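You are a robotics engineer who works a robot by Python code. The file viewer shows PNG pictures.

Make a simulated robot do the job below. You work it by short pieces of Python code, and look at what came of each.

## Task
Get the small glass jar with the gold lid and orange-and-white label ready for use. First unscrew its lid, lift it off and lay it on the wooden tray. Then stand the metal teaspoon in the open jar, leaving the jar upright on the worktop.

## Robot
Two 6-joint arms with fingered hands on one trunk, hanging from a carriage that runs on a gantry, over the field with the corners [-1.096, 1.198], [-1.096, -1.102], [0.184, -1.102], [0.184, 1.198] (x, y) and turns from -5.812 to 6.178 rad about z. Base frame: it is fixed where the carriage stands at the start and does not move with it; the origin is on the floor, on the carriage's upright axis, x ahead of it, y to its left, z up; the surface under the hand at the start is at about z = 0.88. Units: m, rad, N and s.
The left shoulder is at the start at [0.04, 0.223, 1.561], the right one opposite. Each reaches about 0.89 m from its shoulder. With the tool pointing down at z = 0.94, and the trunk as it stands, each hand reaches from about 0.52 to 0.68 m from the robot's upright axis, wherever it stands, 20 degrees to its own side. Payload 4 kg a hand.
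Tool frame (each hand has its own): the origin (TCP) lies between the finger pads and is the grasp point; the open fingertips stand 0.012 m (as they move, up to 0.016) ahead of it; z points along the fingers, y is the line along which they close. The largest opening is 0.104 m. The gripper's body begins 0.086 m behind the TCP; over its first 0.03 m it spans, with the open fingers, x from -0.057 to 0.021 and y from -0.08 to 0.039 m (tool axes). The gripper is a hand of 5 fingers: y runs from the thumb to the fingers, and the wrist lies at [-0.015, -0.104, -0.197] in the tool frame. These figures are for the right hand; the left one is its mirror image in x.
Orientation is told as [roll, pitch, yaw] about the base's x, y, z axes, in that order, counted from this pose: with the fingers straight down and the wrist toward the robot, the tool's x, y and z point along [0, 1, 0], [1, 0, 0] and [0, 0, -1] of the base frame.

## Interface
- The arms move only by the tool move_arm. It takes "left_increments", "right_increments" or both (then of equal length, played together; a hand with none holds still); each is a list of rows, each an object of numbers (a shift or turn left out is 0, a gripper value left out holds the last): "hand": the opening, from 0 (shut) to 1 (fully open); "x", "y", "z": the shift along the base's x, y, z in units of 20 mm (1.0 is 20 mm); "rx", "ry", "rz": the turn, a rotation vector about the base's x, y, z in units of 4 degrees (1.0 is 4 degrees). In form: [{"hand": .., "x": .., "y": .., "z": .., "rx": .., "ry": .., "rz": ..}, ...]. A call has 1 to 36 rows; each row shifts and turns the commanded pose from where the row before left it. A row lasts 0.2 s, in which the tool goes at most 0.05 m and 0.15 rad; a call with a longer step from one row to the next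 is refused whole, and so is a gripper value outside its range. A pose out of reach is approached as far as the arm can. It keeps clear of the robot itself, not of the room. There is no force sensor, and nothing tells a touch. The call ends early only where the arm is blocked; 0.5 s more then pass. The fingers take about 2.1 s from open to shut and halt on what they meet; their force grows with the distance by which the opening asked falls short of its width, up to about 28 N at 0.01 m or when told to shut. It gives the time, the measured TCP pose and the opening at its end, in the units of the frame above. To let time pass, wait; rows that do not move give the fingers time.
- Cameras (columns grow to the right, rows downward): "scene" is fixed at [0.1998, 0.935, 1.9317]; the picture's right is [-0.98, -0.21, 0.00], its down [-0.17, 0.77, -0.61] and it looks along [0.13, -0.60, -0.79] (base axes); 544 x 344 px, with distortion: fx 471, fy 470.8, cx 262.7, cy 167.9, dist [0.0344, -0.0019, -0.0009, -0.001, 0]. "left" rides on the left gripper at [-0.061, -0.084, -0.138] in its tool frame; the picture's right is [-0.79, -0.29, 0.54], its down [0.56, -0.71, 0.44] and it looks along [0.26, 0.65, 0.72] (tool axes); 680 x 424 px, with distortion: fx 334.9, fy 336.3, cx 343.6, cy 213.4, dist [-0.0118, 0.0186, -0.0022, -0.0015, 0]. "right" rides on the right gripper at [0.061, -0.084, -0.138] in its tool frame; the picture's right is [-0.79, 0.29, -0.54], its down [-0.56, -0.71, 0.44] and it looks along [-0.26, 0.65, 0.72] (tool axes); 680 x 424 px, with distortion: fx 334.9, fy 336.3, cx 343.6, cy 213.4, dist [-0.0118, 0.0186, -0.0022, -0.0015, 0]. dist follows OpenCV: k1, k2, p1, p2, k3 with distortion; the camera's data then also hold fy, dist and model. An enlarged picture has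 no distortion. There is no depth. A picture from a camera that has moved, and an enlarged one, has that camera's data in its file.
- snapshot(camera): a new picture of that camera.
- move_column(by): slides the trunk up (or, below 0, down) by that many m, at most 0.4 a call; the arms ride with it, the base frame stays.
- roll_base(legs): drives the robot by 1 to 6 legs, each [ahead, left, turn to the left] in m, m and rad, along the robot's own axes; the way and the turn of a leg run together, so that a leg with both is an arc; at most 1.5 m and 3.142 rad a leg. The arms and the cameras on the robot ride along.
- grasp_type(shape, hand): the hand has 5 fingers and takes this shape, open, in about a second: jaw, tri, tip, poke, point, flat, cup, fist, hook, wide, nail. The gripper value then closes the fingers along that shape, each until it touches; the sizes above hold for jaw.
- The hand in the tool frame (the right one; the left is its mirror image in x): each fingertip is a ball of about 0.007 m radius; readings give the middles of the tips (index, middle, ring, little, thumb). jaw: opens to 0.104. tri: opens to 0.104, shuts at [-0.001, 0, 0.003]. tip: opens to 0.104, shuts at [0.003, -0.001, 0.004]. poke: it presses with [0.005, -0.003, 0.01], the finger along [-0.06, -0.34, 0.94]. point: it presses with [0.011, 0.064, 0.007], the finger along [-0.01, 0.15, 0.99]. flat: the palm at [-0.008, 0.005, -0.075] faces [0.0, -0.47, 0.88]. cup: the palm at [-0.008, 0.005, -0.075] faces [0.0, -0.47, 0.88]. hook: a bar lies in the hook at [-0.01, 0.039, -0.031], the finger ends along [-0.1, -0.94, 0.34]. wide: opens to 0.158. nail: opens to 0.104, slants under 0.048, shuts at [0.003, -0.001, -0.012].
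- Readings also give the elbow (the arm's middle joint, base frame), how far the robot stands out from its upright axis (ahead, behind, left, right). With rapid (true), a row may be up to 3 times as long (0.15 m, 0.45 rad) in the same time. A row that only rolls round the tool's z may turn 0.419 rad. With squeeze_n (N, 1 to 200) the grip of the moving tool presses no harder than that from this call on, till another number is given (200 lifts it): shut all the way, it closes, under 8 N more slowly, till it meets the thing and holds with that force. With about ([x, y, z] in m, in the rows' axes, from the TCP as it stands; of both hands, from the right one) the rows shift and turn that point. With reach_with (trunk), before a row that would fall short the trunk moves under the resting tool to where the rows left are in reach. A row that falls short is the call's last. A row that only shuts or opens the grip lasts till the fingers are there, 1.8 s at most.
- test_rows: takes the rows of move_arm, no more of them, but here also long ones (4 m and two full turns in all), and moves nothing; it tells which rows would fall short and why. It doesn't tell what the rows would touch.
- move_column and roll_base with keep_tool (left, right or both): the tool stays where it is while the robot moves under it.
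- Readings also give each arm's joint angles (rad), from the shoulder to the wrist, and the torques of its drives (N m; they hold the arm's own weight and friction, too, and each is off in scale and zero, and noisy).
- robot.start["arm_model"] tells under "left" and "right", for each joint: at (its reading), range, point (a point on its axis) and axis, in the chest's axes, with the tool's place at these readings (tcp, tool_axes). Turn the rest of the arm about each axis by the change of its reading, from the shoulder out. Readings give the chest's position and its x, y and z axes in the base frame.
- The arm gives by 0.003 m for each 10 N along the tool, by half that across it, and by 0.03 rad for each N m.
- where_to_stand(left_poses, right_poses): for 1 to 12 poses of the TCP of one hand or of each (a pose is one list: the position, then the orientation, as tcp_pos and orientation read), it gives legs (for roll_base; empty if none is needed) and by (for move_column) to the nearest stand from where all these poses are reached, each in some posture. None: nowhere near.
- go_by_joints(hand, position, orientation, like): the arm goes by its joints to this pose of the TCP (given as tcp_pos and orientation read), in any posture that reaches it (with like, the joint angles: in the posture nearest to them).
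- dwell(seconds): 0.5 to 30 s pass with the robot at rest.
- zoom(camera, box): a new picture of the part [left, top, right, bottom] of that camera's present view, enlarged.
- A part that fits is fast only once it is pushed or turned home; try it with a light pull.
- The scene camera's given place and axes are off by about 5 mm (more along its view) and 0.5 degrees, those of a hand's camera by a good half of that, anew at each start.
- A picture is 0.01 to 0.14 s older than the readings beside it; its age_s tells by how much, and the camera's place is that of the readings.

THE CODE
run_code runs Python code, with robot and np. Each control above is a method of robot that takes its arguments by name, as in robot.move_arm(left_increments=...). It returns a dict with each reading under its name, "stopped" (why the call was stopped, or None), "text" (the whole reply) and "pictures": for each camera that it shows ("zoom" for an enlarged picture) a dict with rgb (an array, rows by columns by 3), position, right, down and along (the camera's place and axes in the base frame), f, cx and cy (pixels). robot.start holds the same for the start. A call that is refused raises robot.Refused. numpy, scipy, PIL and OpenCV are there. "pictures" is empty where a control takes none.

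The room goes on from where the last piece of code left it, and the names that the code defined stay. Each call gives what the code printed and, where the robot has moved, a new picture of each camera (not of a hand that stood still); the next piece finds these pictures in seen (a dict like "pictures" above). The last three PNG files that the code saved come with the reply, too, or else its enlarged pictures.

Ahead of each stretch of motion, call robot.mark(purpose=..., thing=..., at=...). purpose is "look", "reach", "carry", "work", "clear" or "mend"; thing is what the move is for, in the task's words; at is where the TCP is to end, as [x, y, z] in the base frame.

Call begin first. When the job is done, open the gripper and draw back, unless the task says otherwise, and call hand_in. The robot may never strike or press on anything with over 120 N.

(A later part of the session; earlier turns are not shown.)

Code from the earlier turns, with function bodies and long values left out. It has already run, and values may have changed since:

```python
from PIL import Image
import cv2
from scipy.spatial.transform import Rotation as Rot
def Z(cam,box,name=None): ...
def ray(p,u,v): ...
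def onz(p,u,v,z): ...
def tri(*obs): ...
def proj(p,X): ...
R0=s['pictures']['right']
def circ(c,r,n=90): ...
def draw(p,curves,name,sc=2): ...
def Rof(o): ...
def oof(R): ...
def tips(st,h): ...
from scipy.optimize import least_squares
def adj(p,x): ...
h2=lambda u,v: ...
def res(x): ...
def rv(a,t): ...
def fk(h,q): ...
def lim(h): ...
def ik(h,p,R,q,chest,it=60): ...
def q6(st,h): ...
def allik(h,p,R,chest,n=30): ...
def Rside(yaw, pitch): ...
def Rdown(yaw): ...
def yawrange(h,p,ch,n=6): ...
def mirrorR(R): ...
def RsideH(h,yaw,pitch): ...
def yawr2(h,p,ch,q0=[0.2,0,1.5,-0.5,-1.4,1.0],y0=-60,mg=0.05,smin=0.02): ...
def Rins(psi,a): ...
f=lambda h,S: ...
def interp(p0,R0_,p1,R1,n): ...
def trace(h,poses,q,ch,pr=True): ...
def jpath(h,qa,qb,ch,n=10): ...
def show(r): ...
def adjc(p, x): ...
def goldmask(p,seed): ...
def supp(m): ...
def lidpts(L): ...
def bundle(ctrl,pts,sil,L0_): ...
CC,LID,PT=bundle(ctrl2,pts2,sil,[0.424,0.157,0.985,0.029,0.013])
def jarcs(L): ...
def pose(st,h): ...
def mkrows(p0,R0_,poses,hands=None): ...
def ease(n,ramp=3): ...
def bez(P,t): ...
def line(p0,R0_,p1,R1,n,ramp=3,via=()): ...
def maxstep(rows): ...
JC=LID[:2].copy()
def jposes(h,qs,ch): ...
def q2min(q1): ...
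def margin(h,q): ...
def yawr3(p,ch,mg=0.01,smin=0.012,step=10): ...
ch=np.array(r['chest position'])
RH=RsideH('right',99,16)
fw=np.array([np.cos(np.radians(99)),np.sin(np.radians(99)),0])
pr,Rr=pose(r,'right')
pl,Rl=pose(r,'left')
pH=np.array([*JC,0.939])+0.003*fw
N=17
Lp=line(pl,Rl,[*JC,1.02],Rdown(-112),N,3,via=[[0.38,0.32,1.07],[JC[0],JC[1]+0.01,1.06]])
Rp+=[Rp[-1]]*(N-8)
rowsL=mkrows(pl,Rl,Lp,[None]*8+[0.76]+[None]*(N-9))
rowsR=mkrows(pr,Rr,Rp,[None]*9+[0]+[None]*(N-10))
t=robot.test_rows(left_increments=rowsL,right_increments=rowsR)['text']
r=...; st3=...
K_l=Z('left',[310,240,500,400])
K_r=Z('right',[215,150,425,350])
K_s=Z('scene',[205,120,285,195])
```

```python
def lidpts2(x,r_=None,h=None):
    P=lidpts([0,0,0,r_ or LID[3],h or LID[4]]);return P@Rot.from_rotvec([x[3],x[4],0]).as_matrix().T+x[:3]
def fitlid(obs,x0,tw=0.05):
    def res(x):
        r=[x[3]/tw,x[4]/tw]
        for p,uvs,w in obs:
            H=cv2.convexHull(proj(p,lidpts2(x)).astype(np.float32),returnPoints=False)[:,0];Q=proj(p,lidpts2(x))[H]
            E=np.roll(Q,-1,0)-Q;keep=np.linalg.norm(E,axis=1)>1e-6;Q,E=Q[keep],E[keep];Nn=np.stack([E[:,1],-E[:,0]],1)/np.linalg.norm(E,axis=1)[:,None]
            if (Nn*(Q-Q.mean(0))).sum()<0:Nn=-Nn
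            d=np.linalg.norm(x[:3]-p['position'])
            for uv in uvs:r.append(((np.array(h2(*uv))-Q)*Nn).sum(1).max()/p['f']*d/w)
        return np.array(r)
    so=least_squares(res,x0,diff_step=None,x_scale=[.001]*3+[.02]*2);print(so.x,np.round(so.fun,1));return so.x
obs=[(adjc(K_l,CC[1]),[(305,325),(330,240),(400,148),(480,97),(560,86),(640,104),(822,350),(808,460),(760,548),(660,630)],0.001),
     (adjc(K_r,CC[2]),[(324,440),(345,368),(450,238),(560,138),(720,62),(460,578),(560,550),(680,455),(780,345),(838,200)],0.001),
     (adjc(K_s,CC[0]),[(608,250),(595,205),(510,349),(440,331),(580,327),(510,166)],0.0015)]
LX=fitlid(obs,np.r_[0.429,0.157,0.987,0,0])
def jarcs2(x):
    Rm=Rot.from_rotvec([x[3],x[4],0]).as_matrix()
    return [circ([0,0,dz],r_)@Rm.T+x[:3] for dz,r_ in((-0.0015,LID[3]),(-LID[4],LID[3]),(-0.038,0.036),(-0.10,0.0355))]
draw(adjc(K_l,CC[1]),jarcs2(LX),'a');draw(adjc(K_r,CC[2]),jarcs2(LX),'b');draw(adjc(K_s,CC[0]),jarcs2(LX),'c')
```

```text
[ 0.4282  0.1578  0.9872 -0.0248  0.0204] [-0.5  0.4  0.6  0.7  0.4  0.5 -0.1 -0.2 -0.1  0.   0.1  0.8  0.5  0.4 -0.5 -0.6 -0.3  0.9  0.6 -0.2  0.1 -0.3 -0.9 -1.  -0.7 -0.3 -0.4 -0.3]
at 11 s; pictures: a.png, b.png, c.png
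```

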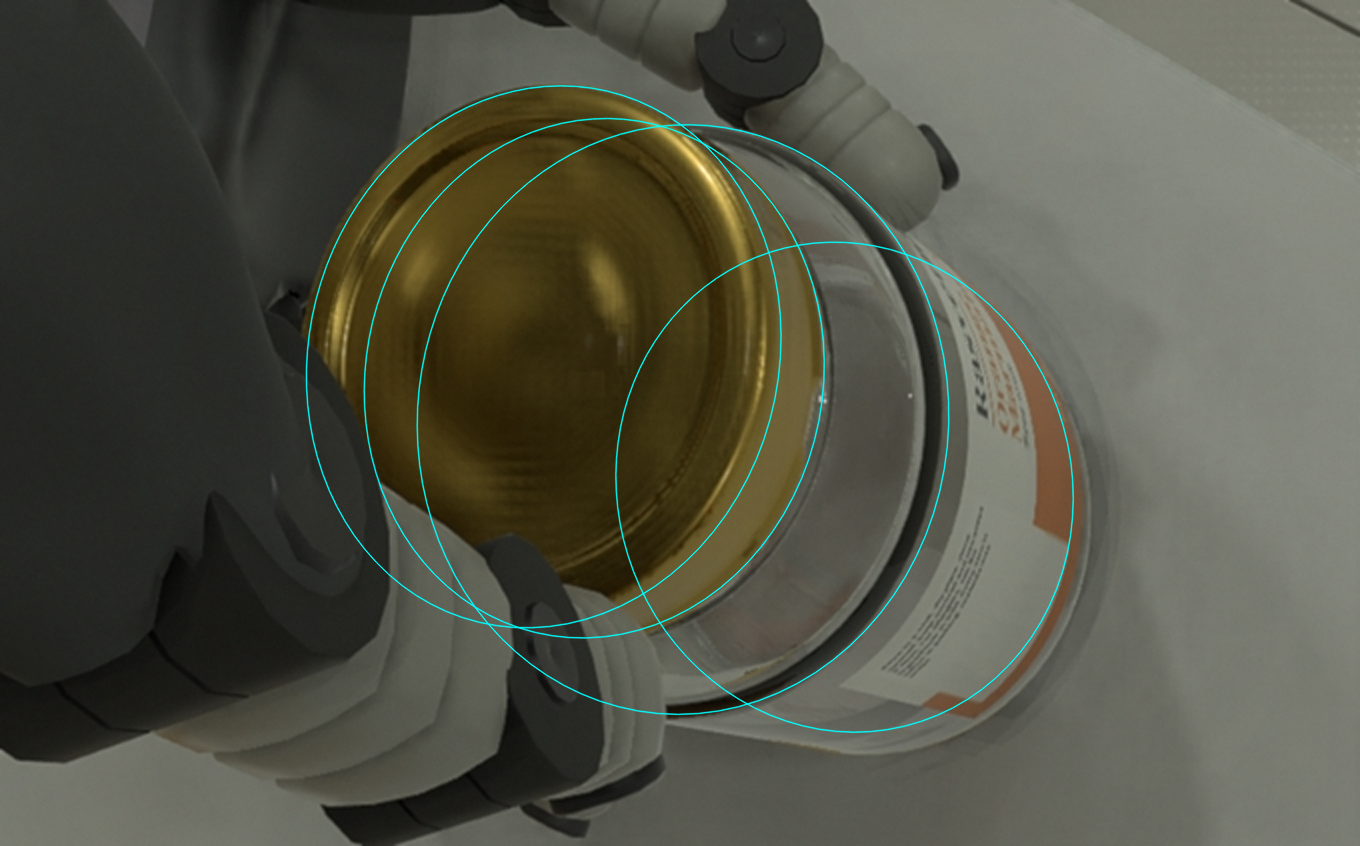

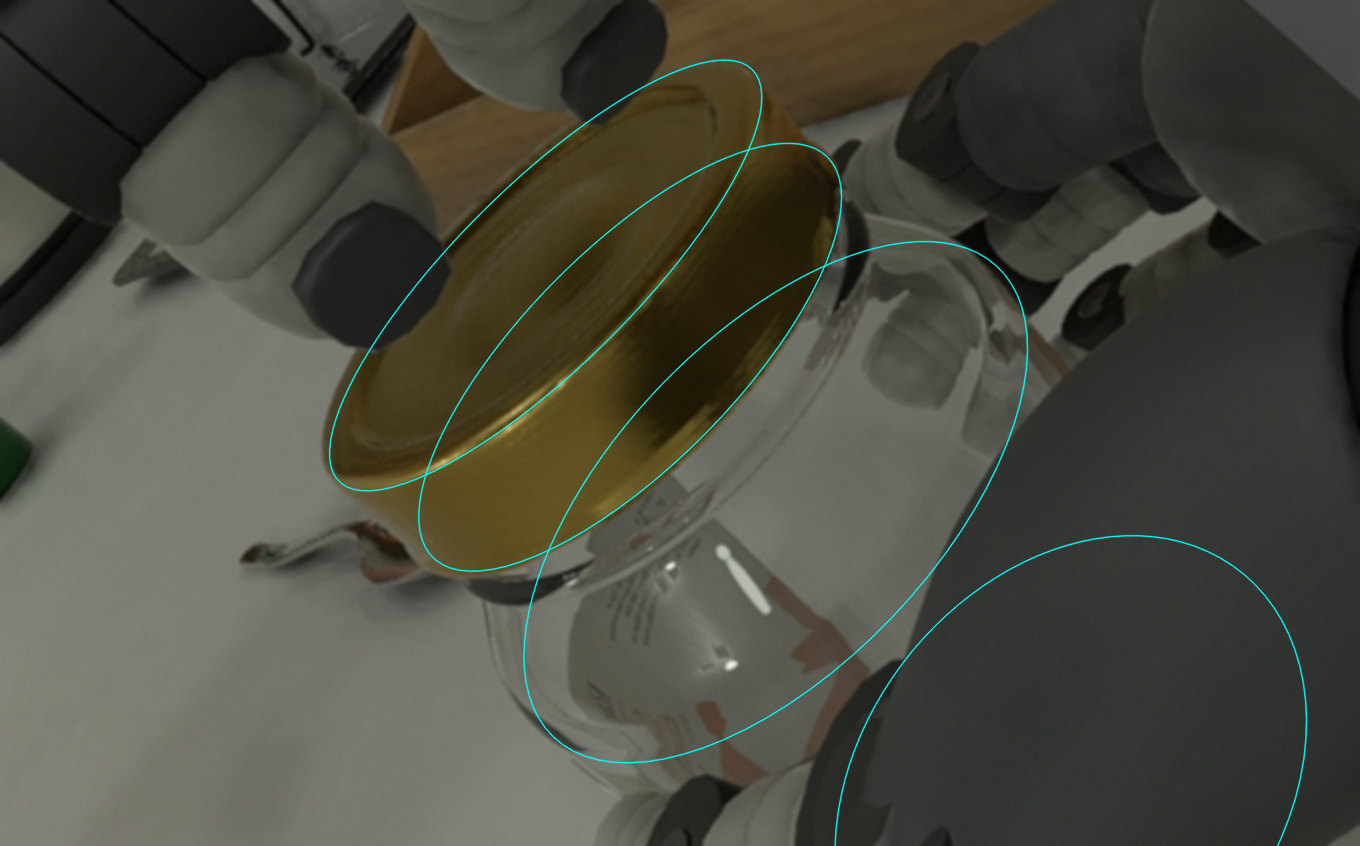

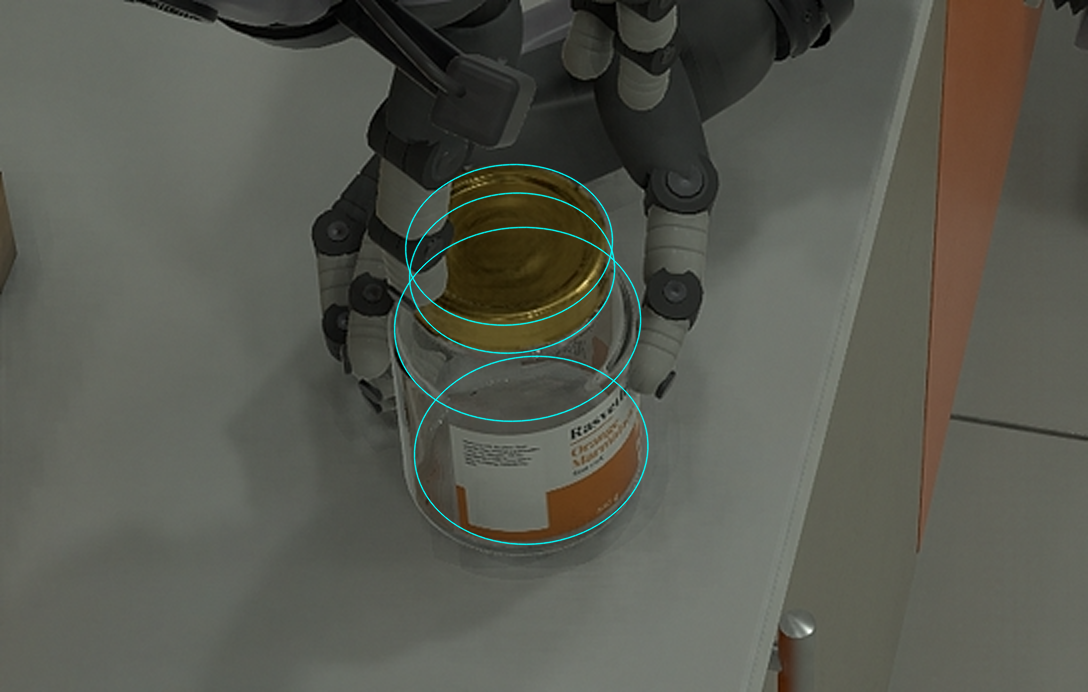

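```python
LC=np.array([0.4283,0.1580]);ZG=0.9835
pl,Rl=pose(st3,'left')
n=9;Lp=[]
for t in ease(n,2):
    tz=min(1,t*1.5);tz=np.sin(tz*np.pi/2);txy=min(1,t*4)
    Lp.append((np.r_[pl[:2]+(LC-pl[:2])*txy,pl[2]+(ZG-pl[2])*tz],Rdown(-112+(-178+112)*t)))
rowsL=mkrows(pl,Rl,Lp,[0.72]+[None]*(n-1))+[{'hand':0.0}]
print(maxstep(rowsL));trace('left',Lp,q6(st3,'left'),np.array(st3['chest position']))
t=robot.test_rows(left_increments=rowsL)['text'];print(t)
if 'fall short' not in t and maxstep(rowsL)[1]<0.15:
    robot.mark(purpose='reach',thing='gold lid',at=[*LC,ZG])
    r=robot.move_arm(left_increments=rowsL);show(r);st4=r
    print(tips(r,'left'));print(tips(r,'right'));print(r['left_joint torques'])
```

```text
(np.float64(0.010095063617432036), np.float64(0.1439896632895322))
[0.425 0.156 1.013] [ 0.46 -0.19  1.27  0.47 -1.93 -1.8 ] e0.0000 sv0.111 dq0.07
[0.427 0.157 1.004] [ 0.51 -0.19  1.14  0.43 -1.94 -1.95] e0.0000 sv0.098 dq0.15
[0.428 0.158 0.995] [ 0.57 -0.2   1.01  0.38 -1.95 -2.1 ] e0.0000 sv0.084 dq0.15
[0.428 0.158 0.988] [ 0.62 -0.22  0.88  0.31 -1.94 -2.24] e0.0000 sv0.072 dq0.14
[0.428 0.158 0.985] [ 0.67 -0.24  0.77  0.25 -1.93 -2.38] e0.0000 sv0.060 dq0.14
[0.428 0.158 0.984] [ 0.71 -0.26  0.66  0.17 -1.93 -2.51] e0.0000 sv0.050 dq0.13
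[0.428 0.158 0.984] [ 0.75 -0.28  0.57  0.1  -1.91 -2.63] e0.0000 sv0.041 dq0.13
[0.428 0.158 0.984] [ 0.78 -0.3   0.48  0.02 -1.9  -2.76] e0.0000 sv0.033 dq0.12
[0.428 0.158 0.984] [ 0.8  -0.31  0.45 -0.02 -1.89 -2.81] e0.0000 sv0.030 dq0.06
every row is in reach
left fingertips at the last pose, as now bent (base frame): [[0.382, 0.167, 0.981], [0.381, 0.147, 0.981], [0.436, 0.133, 1.041], [0.44, 0.117, 1.047], [0.475, 0.16, 0.982]]
t 15.2 stopped None base [-0.0473, 0.0568, -0.008] chest [-0.049, 0.0566, 1.5193]
left [0.4281, 0.1581, 0.9826] [  -0.1   -0.2 -177.8] w 0.0519 q [0.81, -0.305, 0.0, 0.421, -0.014, -1.878, -2.81]
right [0.4246, 0.1596, 0.938] [74.   0.   9.2] w 0.0631 q [0.367, -0.188, 0.0, 0.651, 1.529, -0.876, -0.689]
[[0.3933 0.1652 0.9788]
 [0.396  0.1465 0.9793]
 [0.4359 0.1324 1.0407]
 [0.4385 0.1162 1.0451]
 [0.4635 0.1589 0.9791]]
[[0.4669 0.1744 0.9447]
 [0.465  0.1671 0.9272]
 [0.4684 0.1582 0.9096]
 [0.4664 0.1417 0.8913]
 [0.3883 0.1566 0.9375]]
[19.14, -3.54, 0.09, 4.56, -0.58, -0.98, 0.1]
at 15 s; pictures: scene, right, left
```

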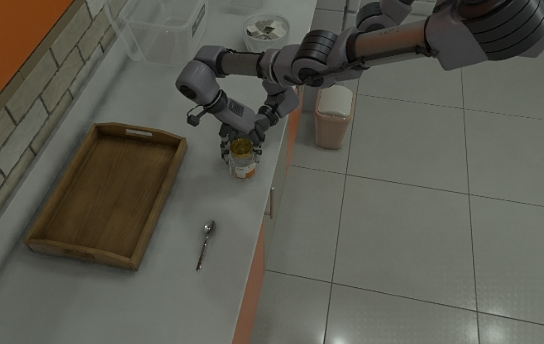

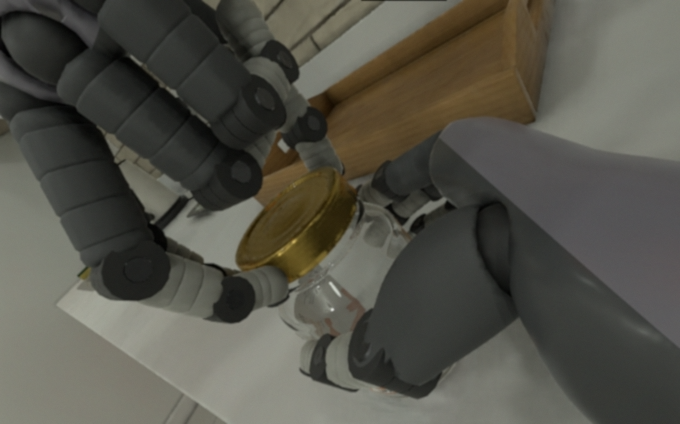

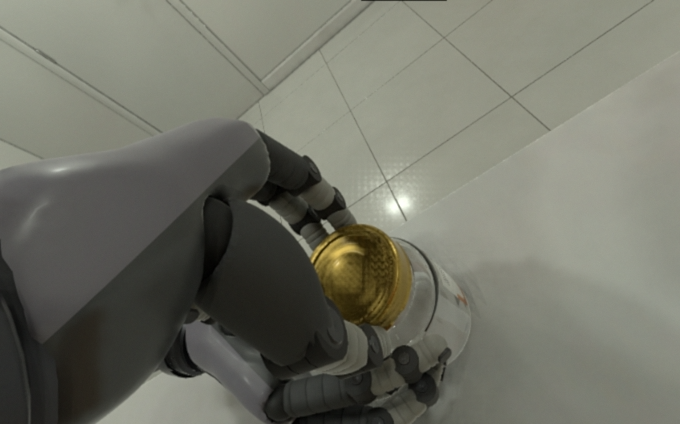

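```python
A_r=Z('right',[215,150,425,350]);A_s=Z('scene',[205,120,285,195]);A_l=Z('left',[290,205,490,375])
cur={'z':ZG,'yaw':-178.}
def stroke(y1,z1,n,ramp=3,hands=None):
    y0,z0=cur['yaw'],cur['z']
    Lp=[(np.r_[LC,z0+(z1-z0)*t],Rdown(y0+(y1-y0)*t)) for t in ease(n,ramp)]
    rows=mkrows(np.r_[LC,z0],Rdown(y0),Lp,hands);cur.update(z=z1,yaw=y1);return rows
rowsL=stroke(-70,ZG+0.0005,17,4)
t=robot.test_rows(left_increments=rowsL)['text'];print(t,maxstep(rowsL))
if 'fall short' not in t:
    robot.mark(purpose='work',thing='gold lid',at=[*LC,cur['z']])
    r=robot.move_arm(left_increments=rowsL);show(r);st5=r
    print(tips(r,'left'));print(tips(r,'right'));print(r['left_joint torques'],r['right_joint torques'],st4['right_joint torques'])
    B_r=Z('right',[215,150,425,350]);B_s=Z('scene',[205,120,285,195]);B_l=Z('left',[290,205,490,375])
    for n_,(a,b) in zip('abc',((A_r,B_r),(A_s,B_s),(A_l,B_l))): Image.fromarray(np.hstack([a['rgb'],b['rgb']])).save(n_+'.png')
```

```text
every row is in reach
left fingertips at the last pose, as now bent (base frame): [[0.431, 0.123, 0.981], [0.449, 0.131, 0.981], [0.45, 0.174, 1.043], [0.464, 0.181, 1.048], [0.416, 0.191, 0.982]] (np.float64(3.5799999999999996e-05), np.float64(0.13463958542074816))
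t 19.1 stopped None base [-0.0473, 0.0568, -0.008] chest [-0.049, 0.0566, 1.5193]
left [0.428, 0.1572, 0.9848] [ -0.2  -0.2 -70. ] w 0.0446 q [0.213, -0.178, 0.0, 1.524, 0.429, -1.496, -1.183]
right [0.4244, 0.1592, 0.938] [73.7 -0.2  9.2] w 0.0629 q [0.367, -0.188, 0.0, 0.651, 1.529, -0.878, -0.693]
[[0.4311 0.1233 0.9807]
 [0.448  0.13   0.9805]
 [0.4515 0.1701 1.0501]
 [0.4659 0.1787 1.0546]
 [0.4163 0.1906 0.9813]]
[[0.4667 0.174  0.9448]
 [0.4649 0.1667 0.9273]
 [0.4683 0.1577 0.9098]
 [0.4667 0.1409 0.8923]
 [0.3881 0.1562 0.9374]]
[10.58, -3.67, 0.21, 5.53, 0.04, -0.23, 0.13] [14.59, -3.55, 0.56, 5.94, 1.04, -0.27, 0.36] [13.21, -4.33, 0.42, 6.23, 0.78, -0.47, 0.14]
at 19 s; pictures: scene, left, a.png, b.png, c.png
```

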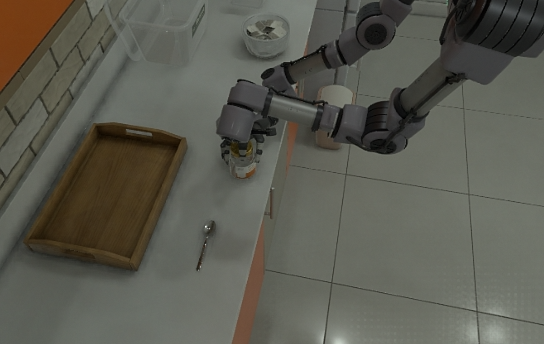

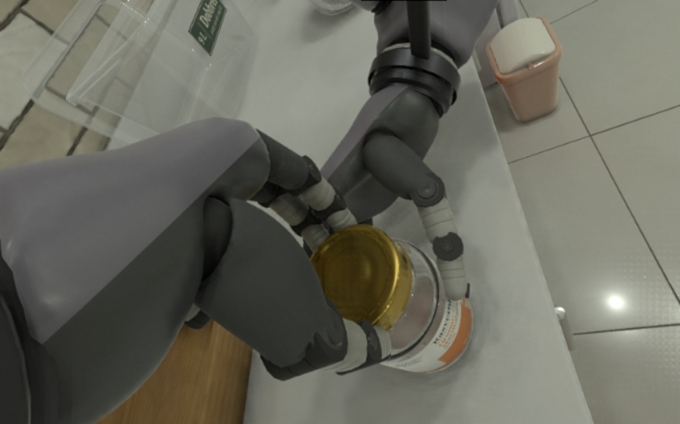

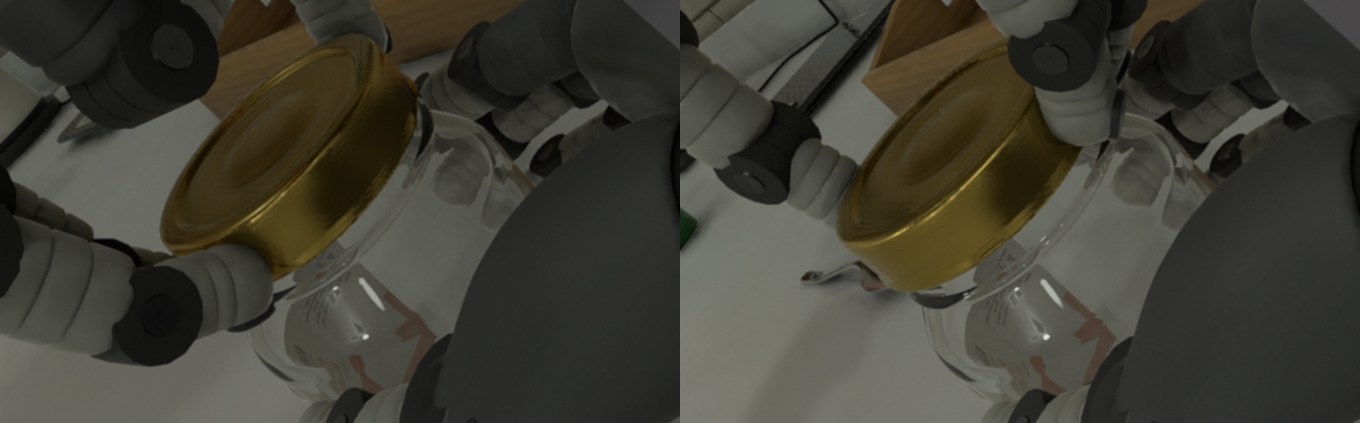

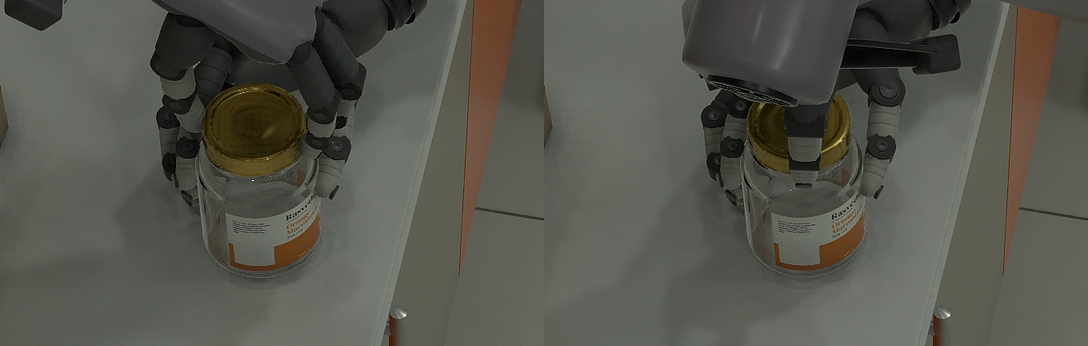

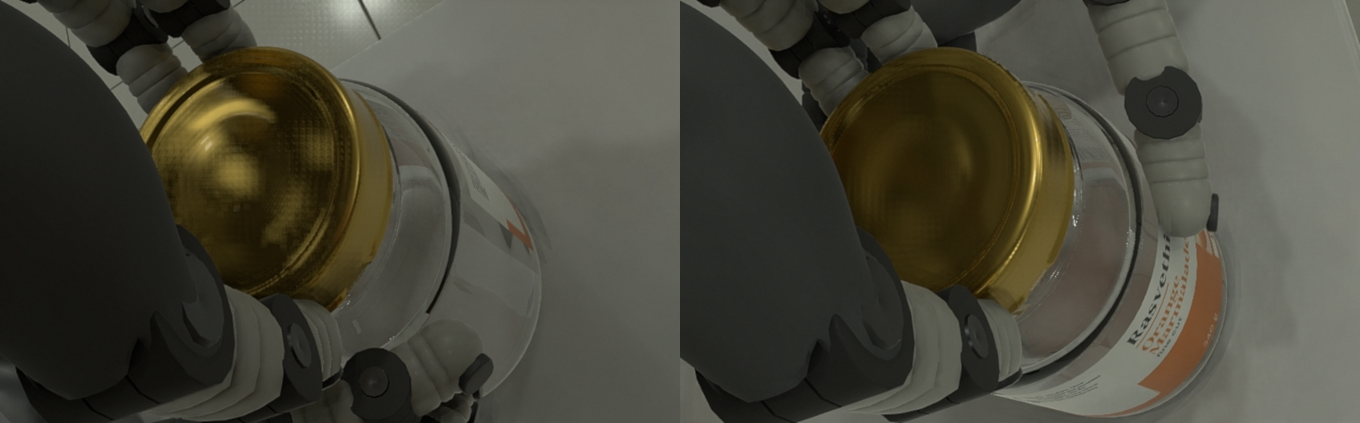

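```python
def overlay(a,b,name,box=None,sc=3):
    ga=cv2.cvtColor(a['rgb'],cv2.COLOR_RGB2GRAY).astype(float);gb=cv2.cvtColor(b['rgb'],cv2.COLOR_RGB2GRAY).astype(float)
    im=np.clip(np.stack([ga/ga.mean(),gb/gb.mean(),gb/gb.mean()],2)*110,0,255).astype(np.uint8)
    if box: im=im[box[1]:box[3],box[0]:box[2]]
    Image.fromarray(cv2.resize(im,None,fx=sc,fy=sc,interpolation=cv2.INTER_CUBIC)).save(name+'.png')
overlay(A_r,B_r,'a',(130,10,530,400))
print(A_r['f'],np.linalg.norm(A_r['position']-np.r_[LC,0.98]))
print(proj(A_r,np.array([np.r_[LC,0.98],np.r_[LC,0.981]])))
```

```text
709.3 0.15295129943874294
[[278.0907 143.739 ]
 [274.9017 140.6716]]
at 19 s; pictures: a.png
```

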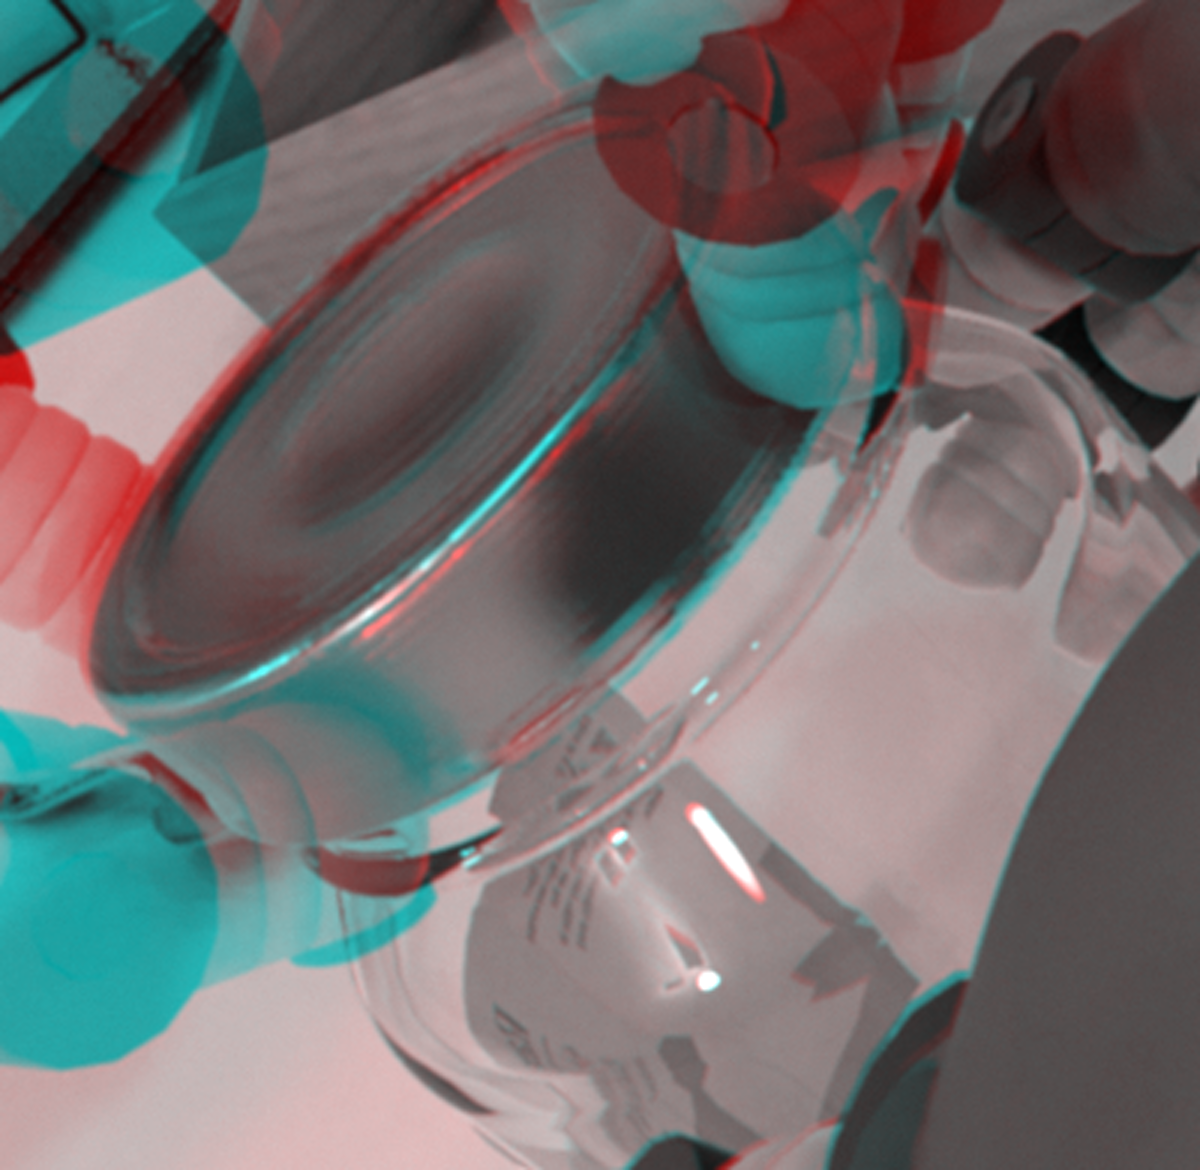

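```python
def regrip_turn(zg,zend):
    robot.mark(purpose='work',thing='gold lid',at=[*LC,zend])
    rows=[{'hand':0.70}]+stroke(-178,zg,14,2)+[{'hand':0.0}]+stroke(-70,zend,14,2)
    assert maxstep(rows)[1]<0.15
    t=robot.test_rows(left_increments=rows)['text']
    assert 'fall short' not in t,t
    r=robot.move_arm(left_increments=rows);show(r)
    print(tips(r,'left'));print(r['left_joint torques'],r['right_joint torques'])
    return r
st6=regrip_turn(0.9842,0.9868)
C_r=Z('right',[215,150,425,350]);overlay(A_r,C_r,'a',(130,10,530,400),2)
C_s=Z('scene',[205,120,285,195],'b')
```

```text
t 28.2 stopped None base [-0.0473, 0.0568, -0.008] chest [-0.049, 0.0566, 1.5193]
left [0.4276, 0.1586, 0.9864] [ -0.3   0.1 -70. ] w 0.0459 q [0.215, -0.178, 0.0, 1.527, 0.424, -1.503, -1.18]
right [0.4231, 0.1602, 0.9375] [73.9 -0.1  9.3] w 0.0625 q [0.365, -0.188, 0.0, 0.654, 1.525, -0.878, -0.688]
[[0.4306 0.1247 0.9821]
 [0.4488 0.1309 0.9825]
 [0.4525 0.1711 1.0515]
 [0.4658 0.1797 1.0562]
 [0.416  0.1908 0.9832]]
[14.09, -4.09, 0.15, 7.78, 0.29, 0.07, 0.15] [12.3, -2.13, -0.04, 4.74, 0.36, 0.1, 0.05]
at 28 s; pictures: scene, a.png, b.png
```

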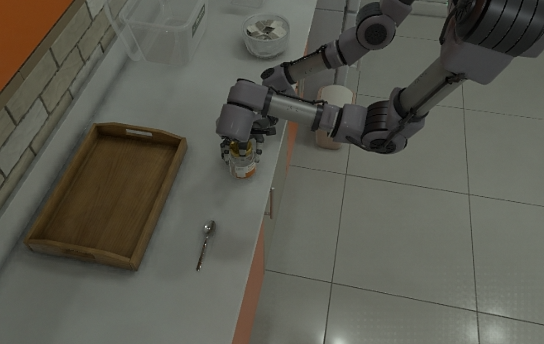

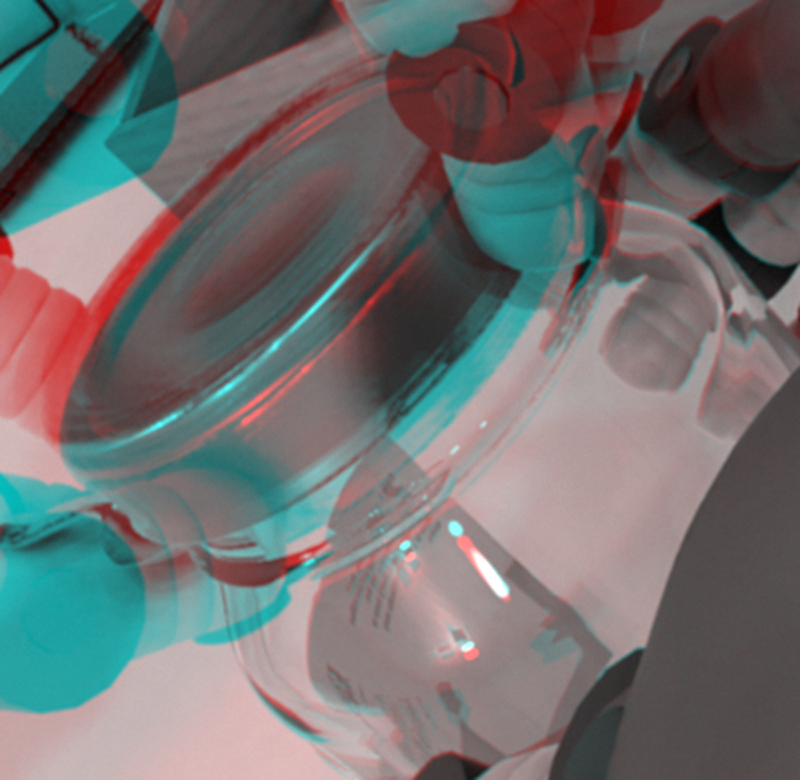

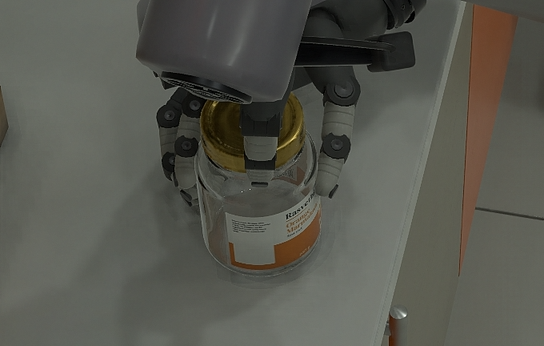

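```python
st7=regrip_turn(0.9858,0.9898)
D_r=Z('right',[215,150,425,350]);overlay(C_r,D_r,'a',(130,0,530,400),2)
D_s=Z('scene',[205,120,285,195],'b');Image.fromarray(D_r['rgb']).save('c.png')
```

```text
t 36.7 stopped None base [-0.0473, 0.0568, -0.008] chest [-0.049, 0.0566, 1.5193]
left [0.4279, 0.1578, 0.9901] [ -0.1  -0.2 -69.7] w 0.0458 q [0.211, -0.182, 0.0, 1.546, 0.421, -1.513, -1.173]
right [0.4232, 0.1602, 0.937] [73.9 -0.1  9.2] w 0.0624 q [0.367, -0.188, 0.0, 0.651, 1.529, -0.876, -0.689]
[[0.4309 0.124  0.9863]
 [0.4493 0.1302 0.9864]
 [0.4515 0.1723 1.0553]
 [0.4663 0.1798 1.0605]
 [0.4153 0.1891 0.9866]]
[12.25, -3.28, 0.11, 6.47, -0.12, 0.28, 0.05] [12.81, -3.0, 0.52, 5.96, 0.74, -0.49, 0.19]
at 37 s; pictures: scene, left, a.png, b.png, c.png
```

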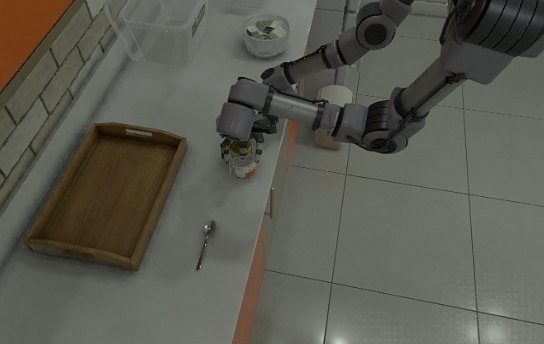

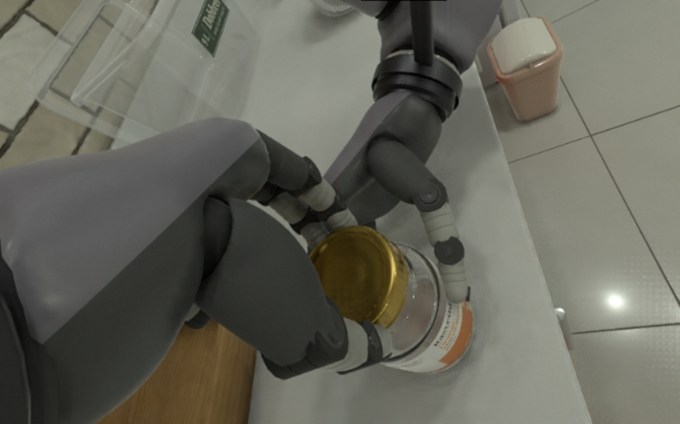

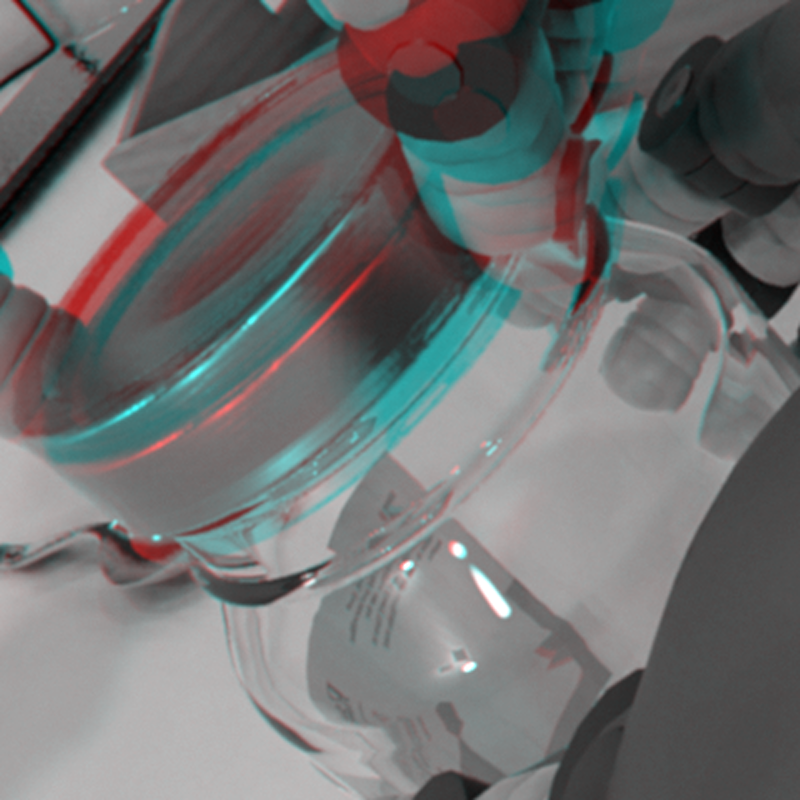

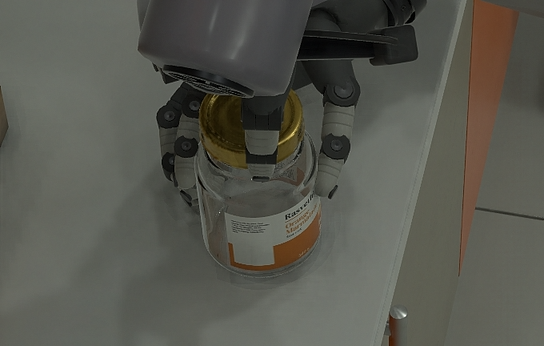

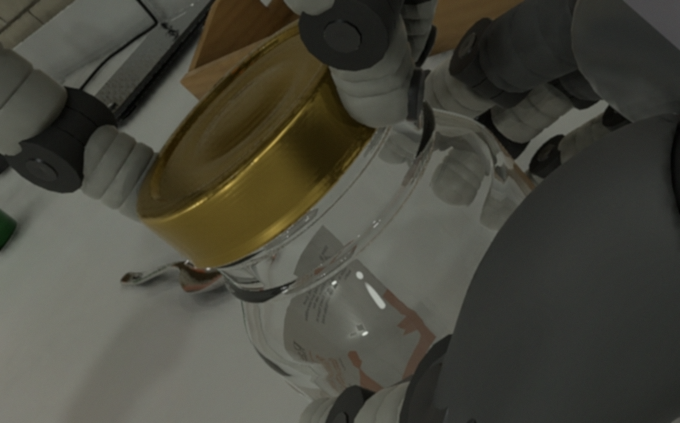

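```python
p0=np.r_[LC,cur['z']]
Lp=line(p0,Rdown(-70),[LC[0]+0.008,LC[1]+0.014,1.04],Rdown(-70),7,3,via=[np.r_[LC,1.01],np.r_[LC,1.025]])
rowsL=mkrows(p0,Rdown(-70),Lp)
t=robot.test_rows(left_increments=rowsL)['text'];print(t)
if 'fall short' not in t:
    robot.mark(purpose='carry',thing='gold lid',at=[0.69,0.27,0.90])
    r=robot.move_arm(left_increments=rowsL);show(r);st8=r;print(r['left_fingertips'])
    E_r=Z('right',[130,60,430,350],'a');E_l=Z('left',[290,205,490,375],'b');E_s=Z('scene',[205,110,285,195],'c')
```

```text
every row is in reach
left fingertips at the last pose, as now bent (base frame): [[0.44, 0.139, 1.037], [0.457, 0.145, 1.037], [0.46, 0.186, 1.107], [0.474, 0.194, 1.112], [0.423, 0.204, 1.038]]
t 38.6 stopped None base [-0.0473, 0.0568, -0.008] chest [-0.049, 0.0567, 1.5193]
left [0.4349, 0.1728, 1.041] [  0.   -0.1 -70. ] w 0.0456 q [0.244, -0.159, 0.0, 1.665, 0.445, -1.648, -1.107]
right [0.4232, 0.1602, 0.937] [73.9  0.   9.2] w 0.0624 q [0.367, -0.188, 0.0, 0.653, 1.527, -0.876, -0.689]
[[-0.0089, 0.0327, 0.0039], [0.0105, 0.0333, 0.0038], [0.027, -0.0052, -0.0653], [0.0435, -0.0071, -0.0705], [0.0009, -0.0338, 0.0034]]
at 39 s; pictures: scene, left, a.png, b.png, c.png
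```

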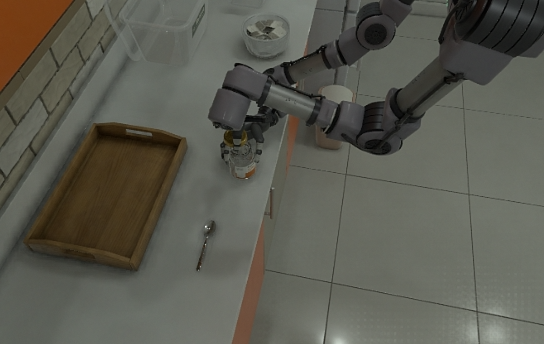

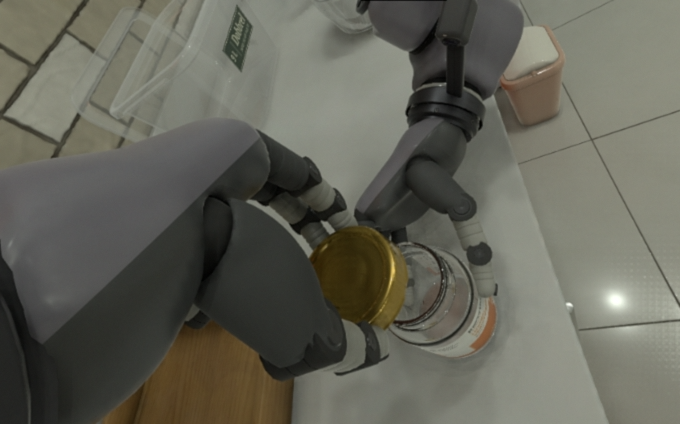

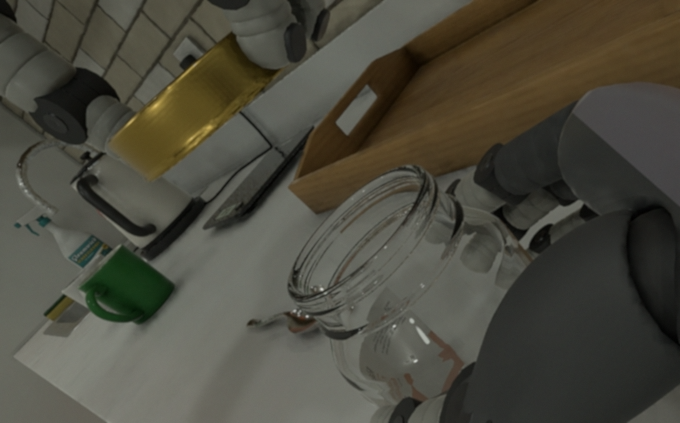

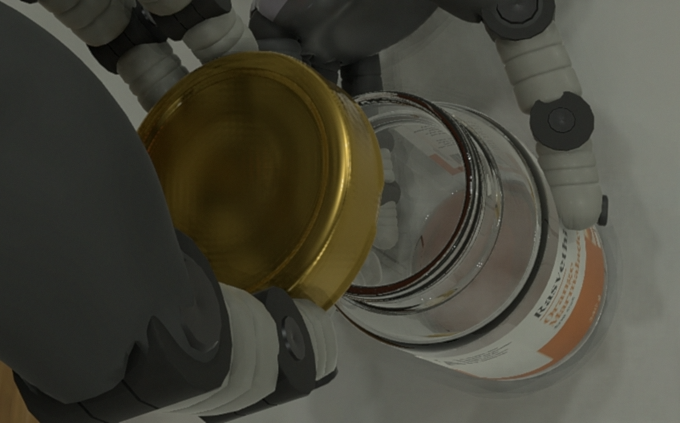

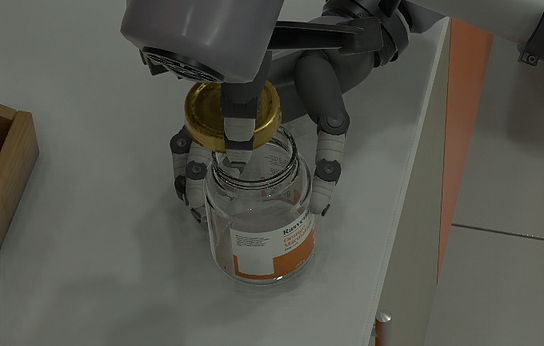

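```python
obs=[(adjc(E_r,CC[2]),[(2*u+.5,2*v+.5) for u,v in [(108,146),(130,120),(180,76),(152,179),(200,143),(255,98)]],0.001),
     (adjc(E_l,CC[1]),[(2*u+.5,2*v+.5) for u,v in [(150,114),(180,80),(220,58),(265,51),(310,64),(383,170),(378,215),(360,265),(335,303)]],0.001),
     (adjc(E_s,CC[0]),[(2*u+.5,2*v+.5) for u,v in [(184,110),(192,88),(283,110),(275,138),(205,146)]],0.0015)]
LH=fitlid(obs,np.r_[0.435,0.173,1.044,0,0]);print('lid top rel TCP',LH[:3]-st8['left_tcp_pos'])
F1=Z('scene',[75,112,135,152],'a')
Image.fromarray(cv2.resize(R0['rgb'][20:140,250:370],None,fx=6,fy=6,interpolation=cv2.INTER_CUBIC)).save('b.png')
for ch_ in ([0.06,0.057,1.52],[0.03,0.057,1.47],[0.0,0.057,1.42]):
    ch_=np.array(ch_);print('chest',ch_)
    for yaw in (-60,-40,-20):
        q,e,sv,P=ik('left',[0.69,0.28,0.898],Rdown(yaw),[0.5,0,0.8,0.4,-0.8,-0.7],ch_);print(' tray',yaw,np.round(q,2),'e%.4f m%.3f s%.3f'%(e,margin('left',q),sv))
    q,e,sv,P=ik('left',[0.465,0.458,0.875],Rdown(0),[0,0.4,1.4,0.4,-0.7,0],ch_);print(' spoon',np.round(q,2),'e%.4f m%.3f s%.3f'%(e,margin('left',q),sv))
    for z in (1.0,1.125):
      for psi in (-60,-80,-100,-120,-140):
        q,e,sv,P=ik('left',[*LC,z],Rins(psi,78),[-0.3,0.2,1.9,1.4,-1.1,-2.6],ch_);print(' ins',z,psi,np.round(q,2),'e%.4f m%.3f s%.3f'%(e,margin('left',q),sv))
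```

```text
[0.4364 0.1709 1.0447 0.01   0.0133] [ 0.2  0.3  0.9 -0.4 -0.9 -0.9 -1.  -0.  -0.1  0.3  0.2  0.2  0.7  0.4 -0.3 -0.3  0.2  1.3 -0.2  0.2  1.2  0.8]
lid top rel TCP [ 0.0015 -0.0019  0.0037]
chest [0.06  0.057 1.52 ]
 tray -60 [ 0.89  0.07  0.19  0.77 -0.9  -1.51] e0.0428 m0.153 s0.014
 tray -40 [ 0.97  0.05  0.03  0.82 -0.58 -1.33] e0.0145 m0.000 s0.029
 tray -20 [ 0.65 -0.01  0.52  0.36 -0.58 -0.58] e0.0001 m0.306 s0.035
 spoon [-0.16  0.32  1.43  0.38 -0.63 -0.08] e0.0000 m0.523 s0.094
 ins 1.0 -60 [-0.6  -0.36  1.88  1.77 -0.28 -3.  ] e0.1755 m-0.152 s0.022
 ins 1.0 -80 [-0.57 -0.18  1.91  1.48 -0.53 -3.  ] e0.0570 m0.000 s0.053
 ins 1.0 -100 [-0.47  0.03  1.87  1.53 -0.81 -3.  ] e0.0272 m0.000 s0.075
 ins 1.0 -120 [-0.32  0.18  1.76  1.62 -1.13 -3.  ] e0.0258 m0.000 s0.100
 ins 1.0 -140 [-0.12  0.22  1.57  1.63 -1.51 -3.  ] e0.0365 m0.000 s0.113
 ins 1.125 -60 [-0.76 -0.4   2.31  0.95 -0.64 -3.  ] e0.1196 m-0.196 s0.079
 ins 1.125 -80 [-0.68 -0.4   2.34  0.96 -0.81 -2.82] e0.0196 m-0.196 s0.085
 ins 1.125 -100 [-0.57 -0.05  2.32  1.17 -0.93 -2.66] e0.0000 m0.153 s0.081
 ins 1.125 -120 [-0.41  0.26  2.21  1.5  -1.09 -2.68] e0.0000 m0.302 s0.089
 ins 1.125 -140 [-0.2   0.35  2.03  1.71 -1.42 -2.75] e0.0000 m0.252 s0.123
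chest [0.03  0.057 1.47 ]
 tray -60 [ 0.95  0.07  0.22  0.72 -0.97 -1.44] e0.0399 m0.186 s0.010
 tray -40 [ 0.85  0.04  0.37  0.61 -0.8  -1.06] e0.0080 m0.339 s0.010
 tray -20 [ 0.68 -0.02  0.63  0.29 -0.72 -0.51] e0.0000 m0.313 s0.050
 spoon [-0.13  0.35  1.55  0.36 -0.78 -0.01] e0.0001 m0.555 s0.112
 ins 1.0 -60 [-0.59 -0.4   2.01  1.17 -0.35 -3.  ] e0.0331 m-0.196 s0.046
 ins 1.0 -80 [-0.54 -0.28  2.05  1.15 -0.61 -2.91] e0.0000 m-0.072 s0.069
 ins 1.0 -100 [-0.44 -0.    2.02  1.34 -0.84 -2.86] e0.0000 m0.142 s0.081
 ins 1.0 -120 [-0.28  0.19  1.89  1.55 -1.13 -2.9 ] e0.0001 m0.102 s0.101
 ins 1.0 -140 [-0.08  0.24  1.69  1.64 -1.51 -2.96] e0.0000 m0.039 s0.120
 ins 1.125 -60 [-0.66 -0.4   2.41  0.7  -0.81 -2.99] e0.1929 m-0.196 s0.089
 ins 1.125 -80 [-0.58 -0.4   2.43  0.75 -0.98 -2.69] e0.0639 m-0.196 s0.082
 ins 1.125 -100 [-0.47 -0.11  2.41  1.03 -1.05 -2.47] e0.0000 m0.097 s0.078
 ins 1.125 -120 [-0.31  0.27  2.29  1.44 -1.12 -2.48] e0.0000 m0.221 s0.084
 ins 1.125 -140 [-0.1   0.38  2.09  1.73 -1.41 -2.6 ] e0.0000 m0.406 s0.118
chest [0.    0.057 1.42 ]
 tray -60 [ 1.02  0.07  0.26  0.68 -1.04 -1.37] e0.0412 m0.226 s0.005
 tray -40 [ 0.93  0.04  0.38  0.57 -0.88 -0.99] e0.0069 m0.346 s0.012
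 tray -20 [ 0.76 -0.02  0.65  0.26 -0.81 -0.46] e0.0001 m0.336 s0.053
 spoon [-0.06  0.38  1.64  0.36 -0.93  0.03] e0.0000 m0.584 s0.125
 ins 1.0 -60 [-0.53 -0.4   2.12  0.8  -0.47 -2.88] e0.1018 m-0.196 s0.072
 ins 1.0 -80 [-0.48 -0.38  2.16  0.9  -0.72 -2.72] e0.0000 m-0.171 s0.087
 ins 1.0 -100 [-0.38 -0.04  2.13  1.18 -0.91 -2.65] e0.0000 m0.165 s0.088
 ins 1.0 -120 [-0.22  0.19  2.    1.49 -1.15 -2.72] e0.0000 m0.283 s0.101
 ins 1.0 -140 [-0.01  0.26  1.78  1.65 -1.51 -2.81] e0.0000 m0.190 s0.124
 ins 1.125 -60 [-0.49 -0.4   2.48  0.42 -0.97 -2.95] e0.2587 m-0.196 s0.080
 ins 1.125 -80 [-0.43 -0.4   2.5   0.56 -1.15 -2.59] e0.1042 m-0.196 s0.073
 ins 1.125 -100 [-0.33 -0.16  2.47  0.9  -1.18 -2.31] e0.0000 m0.044 s0.072
 ins 1.125 -120 [-0.19  0.27  2.34  1.39 -1.17 -2.3 ] e0.0001 m0.170 s0.081
 ins 1.125 -140 [ 0.02  0.39  2.12  1.75 -1.42 -2.45] e0.0000 m0.394 s0.114
at 39 s; pictures: a.png, b.png
```

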